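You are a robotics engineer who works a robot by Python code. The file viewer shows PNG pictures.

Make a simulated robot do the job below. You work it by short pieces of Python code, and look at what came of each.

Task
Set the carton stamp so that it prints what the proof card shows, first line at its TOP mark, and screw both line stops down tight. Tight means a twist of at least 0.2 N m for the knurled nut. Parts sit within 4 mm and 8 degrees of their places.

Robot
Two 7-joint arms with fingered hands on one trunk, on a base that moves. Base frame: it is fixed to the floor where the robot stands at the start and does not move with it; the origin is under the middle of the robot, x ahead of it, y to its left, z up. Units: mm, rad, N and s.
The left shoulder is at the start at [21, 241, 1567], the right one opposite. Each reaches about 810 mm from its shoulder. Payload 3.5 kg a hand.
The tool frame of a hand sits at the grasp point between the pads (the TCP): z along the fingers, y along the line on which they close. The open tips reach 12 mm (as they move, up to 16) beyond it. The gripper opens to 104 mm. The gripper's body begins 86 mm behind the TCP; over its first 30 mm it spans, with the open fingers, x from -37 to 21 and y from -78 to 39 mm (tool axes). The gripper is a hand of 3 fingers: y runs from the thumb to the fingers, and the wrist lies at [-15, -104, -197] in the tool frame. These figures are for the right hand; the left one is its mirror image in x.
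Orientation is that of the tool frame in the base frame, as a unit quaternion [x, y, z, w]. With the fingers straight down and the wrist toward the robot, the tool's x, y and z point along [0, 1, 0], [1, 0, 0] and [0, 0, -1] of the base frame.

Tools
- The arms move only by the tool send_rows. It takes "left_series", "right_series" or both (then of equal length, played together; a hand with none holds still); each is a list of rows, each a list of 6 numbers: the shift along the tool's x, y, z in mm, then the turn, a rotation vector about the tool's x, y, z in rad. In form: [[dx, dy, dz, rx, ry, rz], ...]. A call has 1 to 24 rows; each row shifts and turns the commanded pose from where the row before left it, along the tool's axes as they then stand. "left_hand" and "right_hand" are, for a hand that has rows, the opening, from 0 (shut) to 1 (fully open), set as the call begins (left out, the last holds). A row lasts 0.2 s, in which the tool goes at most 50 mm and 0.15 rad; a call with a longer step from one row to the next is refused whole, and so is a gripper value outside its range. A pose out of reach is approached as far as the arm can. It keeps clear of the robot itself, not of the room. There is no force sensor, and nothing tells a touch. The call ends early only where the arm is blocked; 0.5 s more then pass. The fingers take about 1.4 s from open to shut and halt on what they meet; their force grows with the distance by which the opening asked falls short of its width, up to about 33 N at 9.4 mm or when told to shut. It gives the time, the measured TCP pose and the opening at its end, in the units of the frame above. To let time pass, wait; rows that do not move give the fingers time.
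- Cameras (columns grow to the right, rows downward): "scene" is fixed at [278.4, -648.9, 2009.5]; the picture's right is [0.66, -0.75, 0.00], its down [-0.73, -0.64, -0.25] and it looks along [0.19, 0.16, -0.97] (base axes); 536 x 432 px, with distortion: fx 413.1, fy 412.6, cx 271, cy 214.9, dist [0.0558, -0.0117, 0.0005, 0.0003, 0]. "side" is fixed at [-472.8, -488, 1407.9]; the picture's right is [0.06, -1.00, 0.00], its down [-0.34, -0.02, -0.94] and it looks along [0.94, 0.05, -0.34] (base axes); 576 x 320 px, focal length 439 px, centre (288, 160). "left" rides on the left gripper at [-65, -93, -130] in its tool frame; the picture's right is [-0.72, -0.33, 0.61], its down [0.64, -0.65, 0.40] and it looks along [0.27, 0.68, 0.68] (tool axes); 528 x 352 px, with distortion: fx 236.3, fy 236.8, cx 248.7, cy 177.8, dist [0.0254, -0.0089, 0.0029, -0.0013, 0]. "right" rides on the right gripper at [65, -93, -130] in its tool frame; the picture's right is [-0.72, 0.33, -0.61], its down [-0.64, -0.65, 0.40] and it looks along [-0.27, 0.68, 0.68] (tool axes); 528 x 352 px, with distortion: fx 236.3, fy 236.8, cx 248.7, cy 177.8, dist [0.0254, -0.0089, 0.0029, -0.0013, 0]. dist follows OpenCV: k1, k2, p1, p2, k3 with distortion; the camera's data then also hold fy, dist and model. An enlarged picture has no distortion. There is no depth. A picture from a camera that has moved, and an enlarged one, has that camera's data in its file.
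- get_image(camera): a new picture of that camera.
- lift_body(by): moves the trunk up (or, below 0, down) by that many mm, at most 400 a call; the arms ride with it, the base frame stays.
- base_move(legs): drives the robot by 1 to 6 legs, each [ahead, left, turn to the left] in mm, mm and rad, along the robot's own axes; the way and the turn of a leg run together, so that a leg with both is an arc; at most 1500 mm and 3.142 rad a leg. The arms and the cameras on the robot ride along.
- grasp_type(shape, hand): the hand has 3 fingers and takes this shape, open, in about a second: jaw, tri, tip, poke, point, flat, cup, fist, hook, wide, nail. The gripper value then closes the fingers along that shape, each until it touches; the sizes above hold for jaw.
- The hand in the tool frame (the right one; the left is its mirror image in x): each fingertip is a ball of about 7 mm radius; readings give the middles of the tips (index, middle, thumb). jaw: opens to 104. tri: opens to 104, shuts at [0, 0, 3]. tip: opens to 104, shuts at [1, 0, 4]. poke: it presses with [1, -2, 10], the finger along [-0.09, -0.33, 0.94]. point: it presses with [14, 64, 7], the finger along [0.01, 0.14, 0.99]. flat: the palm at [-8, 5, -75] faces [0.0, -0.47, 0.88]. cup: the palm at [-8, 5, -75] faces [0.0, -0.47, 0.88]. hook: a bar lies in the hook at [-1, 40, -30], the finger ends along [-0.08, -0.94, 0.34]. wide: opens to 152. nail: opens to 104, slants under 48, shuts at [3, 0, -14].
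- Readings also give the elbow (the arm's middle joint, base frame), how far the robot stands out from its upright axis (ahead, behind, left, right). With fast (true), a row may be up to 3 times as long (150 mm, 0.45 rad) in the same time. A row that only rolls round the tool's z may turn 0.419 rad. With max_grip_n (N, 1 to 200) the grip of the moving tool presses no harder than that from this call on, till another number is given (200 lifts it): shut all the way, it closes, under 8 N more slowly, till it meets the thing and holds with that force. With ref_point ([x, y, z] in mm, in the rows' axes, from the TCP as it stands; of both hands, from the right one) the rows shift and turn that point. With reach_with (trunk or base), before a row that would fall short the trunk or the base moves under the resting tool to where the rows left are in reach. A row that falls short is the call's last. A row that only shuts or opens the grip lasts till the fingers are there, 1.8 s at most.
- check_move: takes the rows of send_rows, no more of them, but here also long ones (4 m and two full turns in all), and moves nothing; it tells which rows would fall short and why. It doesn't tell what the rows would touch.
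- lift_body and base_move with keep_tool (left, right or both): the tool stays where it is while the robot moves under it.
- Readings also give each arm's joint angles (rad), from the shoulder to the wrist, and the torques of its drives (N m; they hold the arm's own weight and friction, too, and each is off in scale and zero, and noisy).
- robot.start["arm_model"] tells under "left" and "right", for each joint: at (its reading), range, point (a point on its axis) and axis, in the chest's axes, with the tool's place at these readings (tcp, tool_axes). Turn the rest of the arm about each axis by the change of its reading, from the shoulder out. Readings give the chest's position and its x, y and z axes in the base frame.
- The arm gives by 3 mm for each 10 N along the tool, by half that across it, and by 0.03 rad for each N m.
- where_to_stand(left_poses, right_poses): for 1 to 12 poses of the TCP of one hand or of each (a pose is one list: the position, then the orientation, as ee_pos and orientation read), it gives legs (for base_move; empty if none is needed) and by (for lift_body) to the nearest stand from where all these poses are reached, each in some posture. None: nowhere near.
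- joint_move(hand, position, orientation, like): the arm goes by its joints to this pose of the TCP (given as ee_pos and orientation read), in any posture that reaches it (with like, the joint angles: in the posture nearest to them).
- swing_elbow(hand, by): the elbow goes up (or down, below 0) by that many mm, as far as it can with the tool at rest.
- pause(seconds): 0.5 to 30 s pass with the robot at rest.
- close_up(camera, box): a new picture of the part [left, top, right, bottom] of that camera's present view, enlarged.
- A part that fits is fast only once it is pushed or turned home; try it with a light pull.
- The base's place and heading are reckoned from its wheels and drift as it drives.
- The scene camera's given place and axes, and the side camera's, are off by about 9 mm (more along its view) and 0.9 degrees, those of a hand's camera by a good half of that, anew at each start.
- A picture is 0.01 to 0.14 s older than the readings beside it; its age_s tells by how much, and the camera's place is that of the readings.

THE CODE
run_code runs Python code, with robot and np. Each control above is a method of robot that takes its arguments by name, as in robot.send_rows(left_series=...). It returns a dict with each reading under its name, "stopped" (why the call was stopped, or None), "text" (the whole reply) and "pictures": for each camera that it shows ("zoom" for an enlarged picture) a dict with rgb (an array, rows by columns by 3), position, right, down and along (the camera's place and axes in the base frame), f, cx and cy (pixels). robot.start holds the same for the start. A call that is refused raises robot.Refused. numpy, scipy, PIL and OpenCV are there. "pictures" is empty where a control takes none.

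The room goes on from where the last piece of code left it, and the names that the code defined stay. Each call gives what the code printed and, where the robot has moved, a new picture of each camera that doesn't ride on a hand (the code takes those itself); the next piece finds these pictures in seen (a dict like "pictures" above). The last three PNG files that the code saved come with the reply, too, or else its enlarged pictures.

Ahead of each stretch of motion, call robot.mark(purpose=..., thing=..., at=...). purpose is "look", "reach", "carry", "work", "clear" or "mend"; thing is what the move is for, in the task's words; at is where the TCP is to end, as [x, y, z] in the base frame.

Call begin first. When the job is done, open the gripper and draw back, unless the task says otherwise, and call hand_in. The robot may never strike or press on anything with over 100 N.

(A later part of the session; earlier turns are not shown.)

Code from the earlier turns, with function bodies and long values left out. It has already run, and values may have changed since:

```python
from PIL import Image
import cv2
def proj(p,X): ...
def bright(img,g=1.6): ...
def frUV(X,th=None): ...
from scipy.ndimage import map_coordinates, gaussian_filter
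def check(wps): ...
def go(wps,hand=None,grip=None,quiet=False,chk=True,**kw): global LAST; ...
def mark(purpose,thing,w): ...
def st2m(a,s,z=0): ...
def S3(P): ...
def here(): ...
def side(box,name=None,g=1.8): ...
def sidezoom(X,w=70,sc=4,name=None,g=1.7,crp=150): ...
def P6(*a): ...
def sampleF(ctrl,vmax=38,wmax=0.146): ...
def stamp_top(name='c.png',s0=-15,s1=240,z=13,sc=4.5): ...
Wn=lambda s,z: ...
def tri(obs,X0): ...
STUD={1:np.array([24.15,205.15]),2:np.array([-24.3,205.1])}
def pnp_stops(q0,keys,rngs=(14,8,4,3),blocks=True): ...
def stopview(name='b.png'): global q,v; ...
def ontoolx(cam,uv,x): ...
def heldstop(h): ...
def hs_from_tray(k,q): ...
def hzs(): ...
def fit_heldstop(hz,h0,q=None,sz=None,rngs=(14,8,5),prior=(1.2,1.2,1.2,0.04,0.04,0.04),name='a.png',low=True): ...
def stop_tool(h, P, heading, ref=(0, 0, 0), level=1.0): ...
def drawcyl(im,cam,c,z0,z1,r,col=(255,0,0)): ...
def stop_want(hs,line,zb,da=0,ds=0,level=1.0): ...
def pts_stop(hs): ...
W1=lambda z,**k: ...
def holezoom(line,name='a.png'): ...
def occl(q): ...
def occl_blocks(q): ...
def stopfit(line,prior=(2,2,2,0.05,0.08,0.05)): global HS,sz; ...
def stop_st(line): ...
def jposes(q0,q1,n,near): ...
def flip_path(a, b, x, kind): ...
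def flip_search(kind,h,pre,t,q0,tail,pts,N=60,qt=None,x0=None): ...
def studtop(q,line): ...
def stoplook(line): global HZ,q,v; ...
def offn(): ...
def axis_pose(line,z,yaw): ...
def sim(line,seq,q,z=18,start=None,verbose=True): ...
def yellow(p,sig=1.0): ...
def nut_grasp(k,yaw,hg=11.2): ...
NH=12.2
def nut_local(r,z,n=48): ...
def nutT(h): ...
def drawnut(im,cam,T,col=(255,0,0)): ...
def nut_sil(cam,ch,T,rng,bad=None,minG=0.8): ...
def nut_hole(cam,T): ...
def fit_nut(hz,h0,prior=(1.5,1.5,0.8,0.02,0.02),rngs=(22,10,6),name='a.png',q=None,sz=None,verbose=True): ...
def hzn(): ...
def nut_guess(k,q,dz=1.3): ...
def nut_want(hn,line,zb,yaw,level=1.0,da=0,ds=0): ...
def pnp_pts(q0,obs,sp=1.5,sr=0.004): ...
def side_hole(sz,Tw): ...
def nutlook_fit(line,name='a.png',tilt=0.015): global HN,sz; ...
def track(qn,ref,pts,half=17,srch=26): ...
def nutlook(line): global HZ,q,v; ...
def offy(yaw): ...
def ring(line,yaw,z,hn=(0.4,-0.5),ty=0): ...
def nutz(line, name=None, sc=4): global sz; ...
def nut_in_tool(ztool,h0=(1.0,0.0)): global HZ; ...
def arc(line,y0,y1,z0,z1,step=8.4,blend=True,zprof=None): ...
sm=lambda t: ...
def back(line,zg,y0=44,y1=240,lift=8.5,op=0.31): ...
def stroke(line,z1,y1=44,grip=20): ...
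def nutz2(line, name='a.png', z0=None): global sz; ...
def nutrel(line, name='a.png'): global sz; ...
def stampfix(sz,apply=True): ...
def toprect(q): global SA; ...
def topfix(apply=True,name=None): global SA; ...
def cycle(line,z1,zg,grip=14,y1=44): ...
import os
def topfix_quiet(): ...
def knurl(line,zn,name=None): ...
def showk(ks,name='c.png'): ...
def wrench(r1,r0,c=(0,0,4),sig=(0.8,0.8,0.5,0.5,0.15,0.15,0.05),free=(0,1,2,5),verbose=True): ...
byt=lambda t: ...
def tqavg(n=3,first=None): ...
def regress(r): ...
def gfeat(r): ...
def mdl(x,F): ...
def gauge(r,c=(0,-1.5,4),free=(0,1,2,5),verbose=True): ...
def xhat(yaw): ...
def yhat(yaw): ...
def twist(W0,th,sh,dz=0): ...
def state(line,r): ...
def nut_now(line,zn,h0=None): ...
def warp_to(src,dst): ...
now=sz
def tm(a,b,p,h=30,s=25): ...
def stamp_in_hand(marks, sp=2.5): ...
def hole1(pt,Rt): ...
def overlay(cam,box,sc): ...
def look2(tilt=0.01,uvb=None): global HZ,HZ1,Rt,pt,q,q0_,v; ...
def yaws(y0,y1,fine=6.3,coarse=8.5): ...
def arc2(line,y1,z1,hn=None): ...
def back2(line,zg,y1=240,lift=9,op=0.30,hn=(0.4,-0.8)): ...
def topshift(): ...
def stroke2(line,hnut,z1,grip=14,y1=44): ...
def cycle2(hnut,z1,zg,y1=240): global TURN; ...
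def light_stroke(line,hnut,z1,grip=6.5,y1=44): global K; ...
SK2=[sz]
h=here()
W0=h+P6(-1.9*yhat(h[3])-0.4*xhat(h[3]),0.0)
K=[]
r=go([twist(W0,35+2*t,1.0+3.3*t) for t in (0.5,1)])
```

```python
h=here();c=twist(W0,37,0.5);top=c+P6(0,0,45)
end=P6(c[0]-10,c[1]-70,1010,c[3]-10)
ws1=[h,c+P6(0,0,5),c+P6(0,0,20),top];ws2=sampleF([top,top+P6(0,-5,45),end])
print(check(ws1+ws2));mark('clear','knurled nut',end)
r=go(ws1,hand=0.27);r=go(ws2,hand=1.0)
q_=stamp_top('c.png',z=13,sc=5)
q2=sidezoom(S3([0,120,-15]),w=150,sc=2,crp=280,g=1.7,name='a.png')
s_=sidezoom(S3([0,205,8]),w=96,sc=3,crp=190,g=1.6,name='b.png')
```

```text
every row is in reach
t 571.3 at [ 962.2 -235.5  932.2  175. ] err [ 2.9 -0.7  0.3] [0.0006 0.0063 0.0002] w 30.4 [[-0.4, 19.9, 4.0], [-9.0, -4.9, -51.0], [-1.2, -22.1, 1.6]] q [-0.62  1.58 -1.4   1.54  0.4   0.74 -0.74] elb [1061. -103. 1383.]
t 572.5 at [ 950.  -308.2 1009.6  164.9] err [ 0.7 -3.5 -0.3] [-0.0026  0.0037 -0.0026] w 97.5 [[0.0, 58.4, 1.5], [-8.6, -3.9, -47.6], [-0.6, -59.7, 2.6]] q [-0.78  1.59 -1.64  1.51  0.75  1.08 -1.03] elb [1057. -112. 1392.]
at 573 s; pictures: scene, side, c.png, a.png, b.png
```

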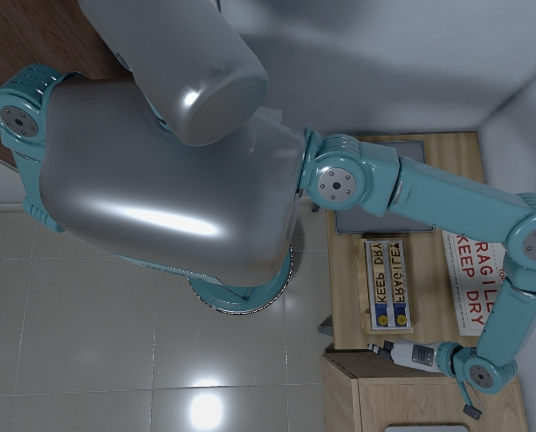

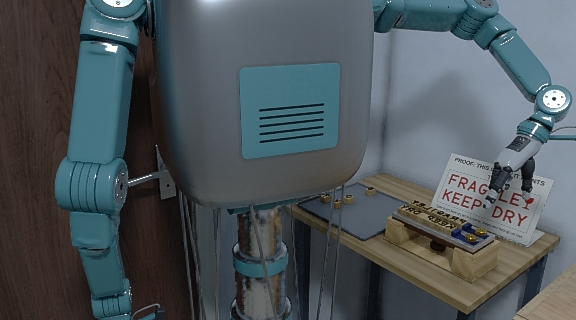

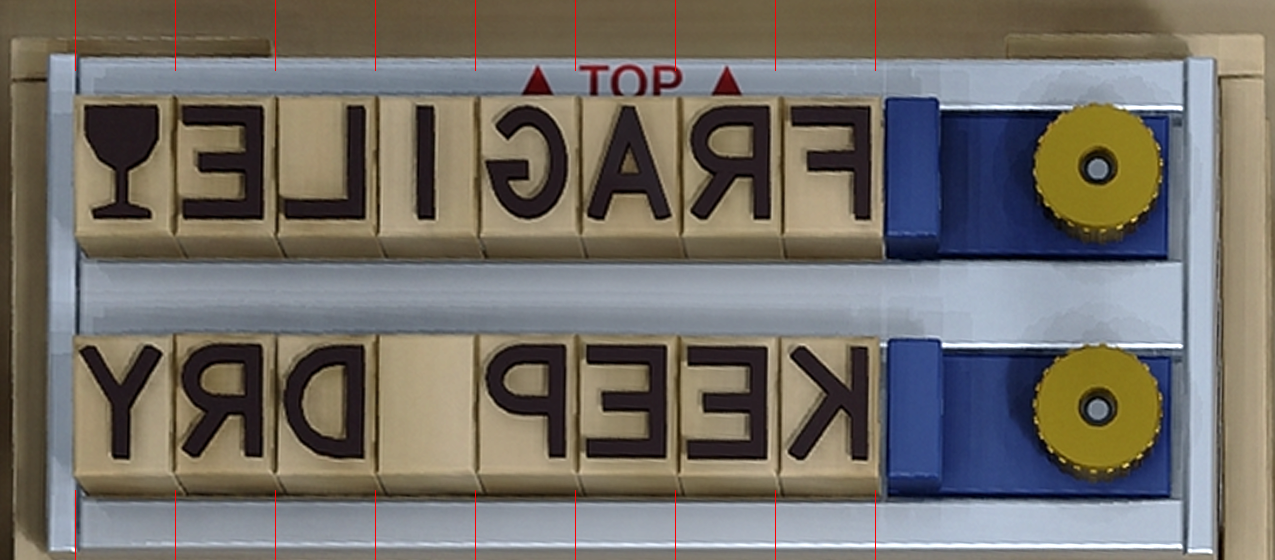

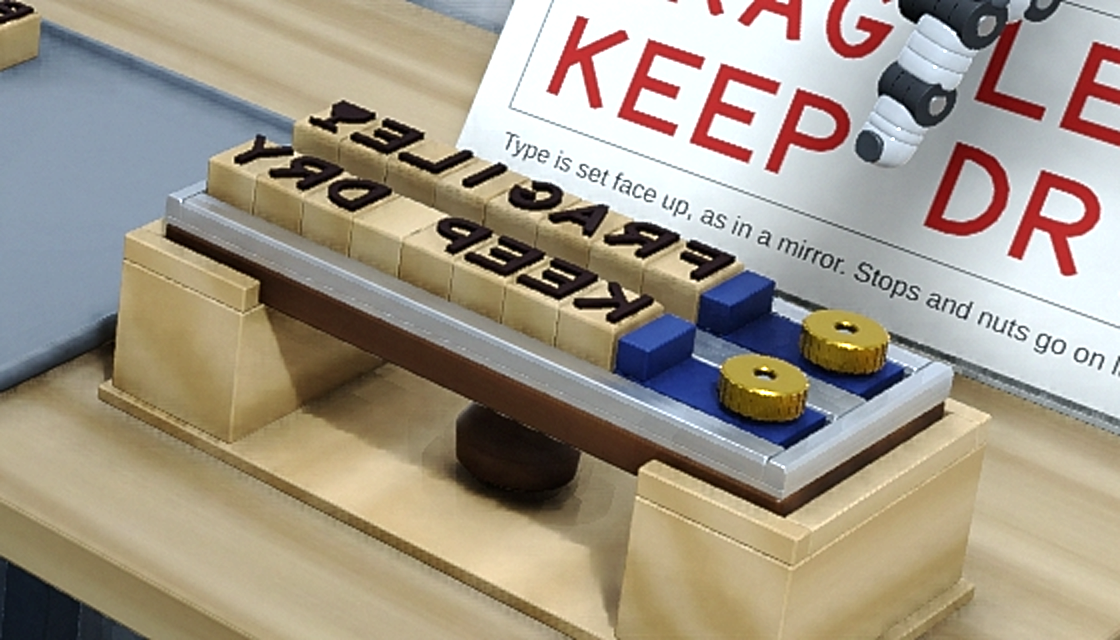

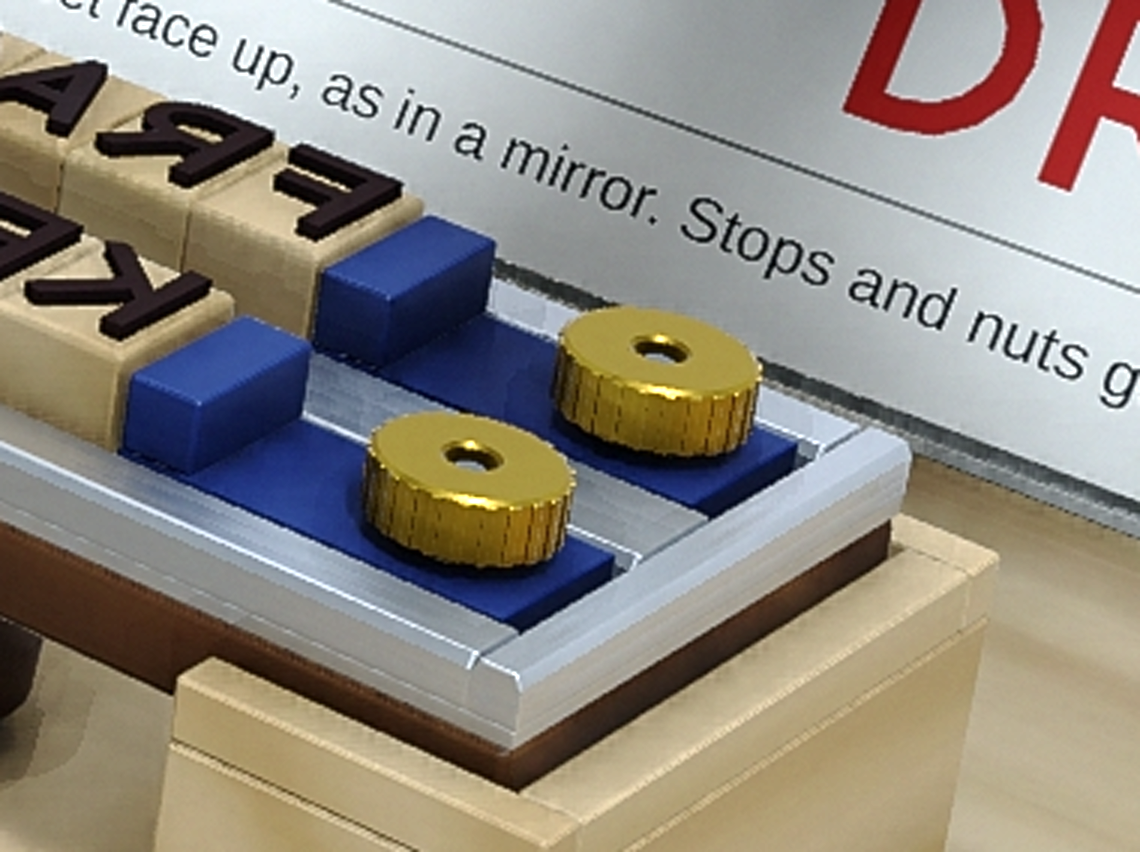

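```python
fin=nutrel(2,'/tmp/x.png');os.remove('/tmp/x.png');b=np.asarray(fin['rgb']);rows=[]
a=np.radians(np.arange(215,290,0.25));zs=np.arange(3,11.5,0.2);A,Z=np.meshgrid(a,zs)
for ln,srcs in ((2,[('held 569.8',SK2[-1]),('final',fin)]),(1,[('452',now),('final',fin)])):
    Tw=lambda L:S3(np.atleast_2d(L)+[*STUD[ln],0.1]);sb=side_hole(fin,Tw);dxy=proj(fin,Tw([sb[0],sb[1],NH]))[0]-proj(fin,Tw([0,0,NH]))[0]
    uv0=proj(fin,frUV(st2m(*STUD[ln],0)+np.c_[12.5*np.cos(A.ravel()),12.5*np.sin(A.ravel()),Z.ravel()]))+dxy
    for nm,s_ in srcs:
        w=warp_to(s_,fin);m=tm(b,w,(690,490) if ln==2 else (925,345),h=22,s=18);print(ln,nm,m);uv=uv0+np.array(m[:2],float)
        im=np.stack([map_coordinates(w[...,c].astype(float),[uv[:,1],uv[:,0]],order=1).reshape(A.shape) for c in range(3)],-1)[::-1]
        im=cv2.resize(bright(im.astype(np.uint8),2.0),None,fx=3,fy=2);cv2.putText(im,'%d %s'%(ln,nm),(5,30),0,0.7,(255,0,0),2);rows.append(im)
Image.fromarray(np.vstack(rows)).save('a.png')
side([400,135,576,235],'b.png',1.3)
im=np.array(Image.open('c.png'));Image.fromarray(im[:,::-1]).save('c.png')
```

```text
2 held 569.8 (np.int64(0), np.int64(0), 0.99)
2 final (np.int64(0), np.int64(0), 1.0)
1 452 (np.int64(1), np.int64(-6), 0.97)
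1 final (np.int64(0), np.int64(0), 1.0)
at 573 s; pictures: a.png, b.png, c.png
```

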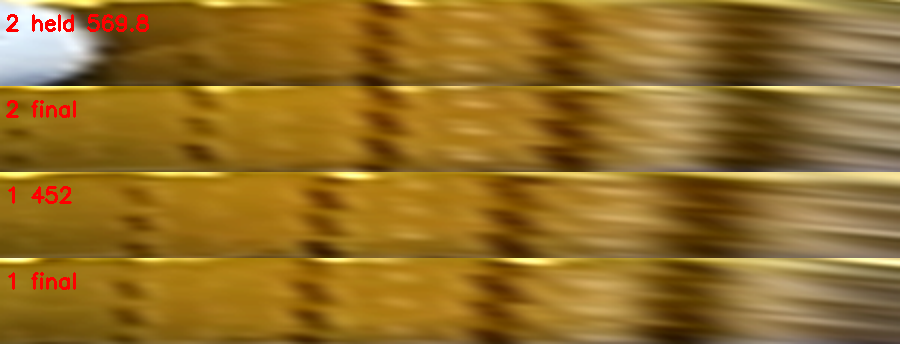

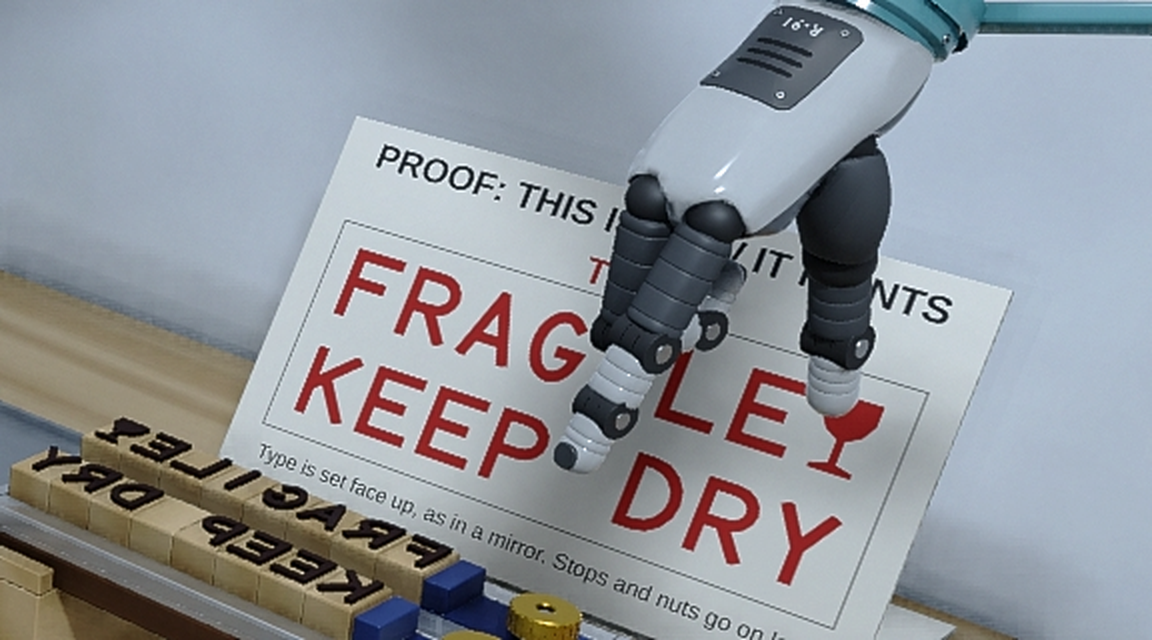

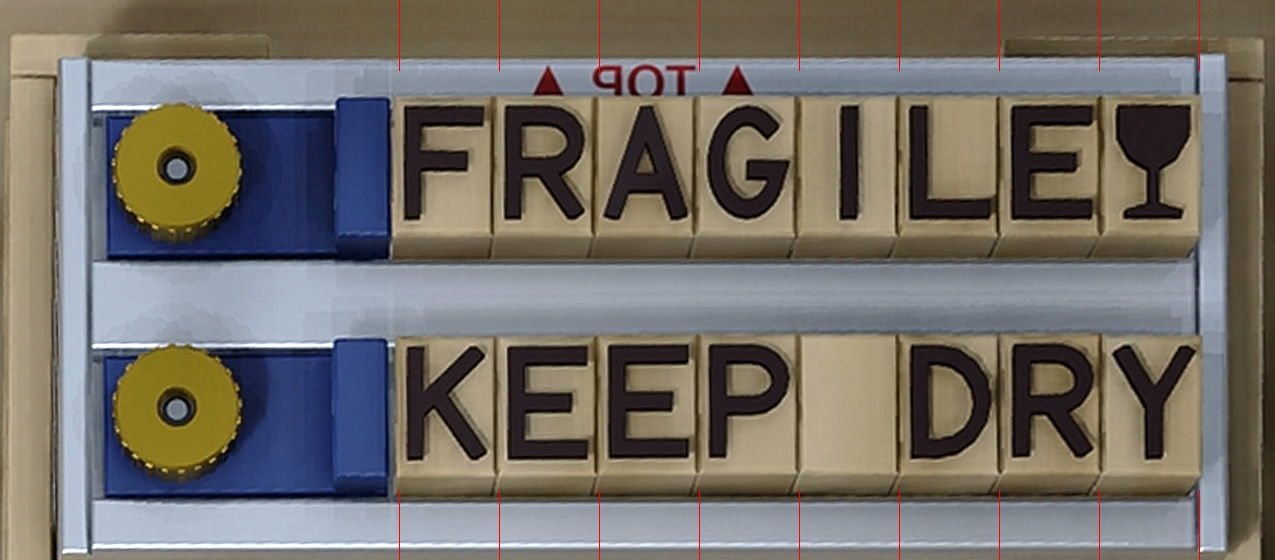

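Request:
hand_in()

```text
Handed in.
```

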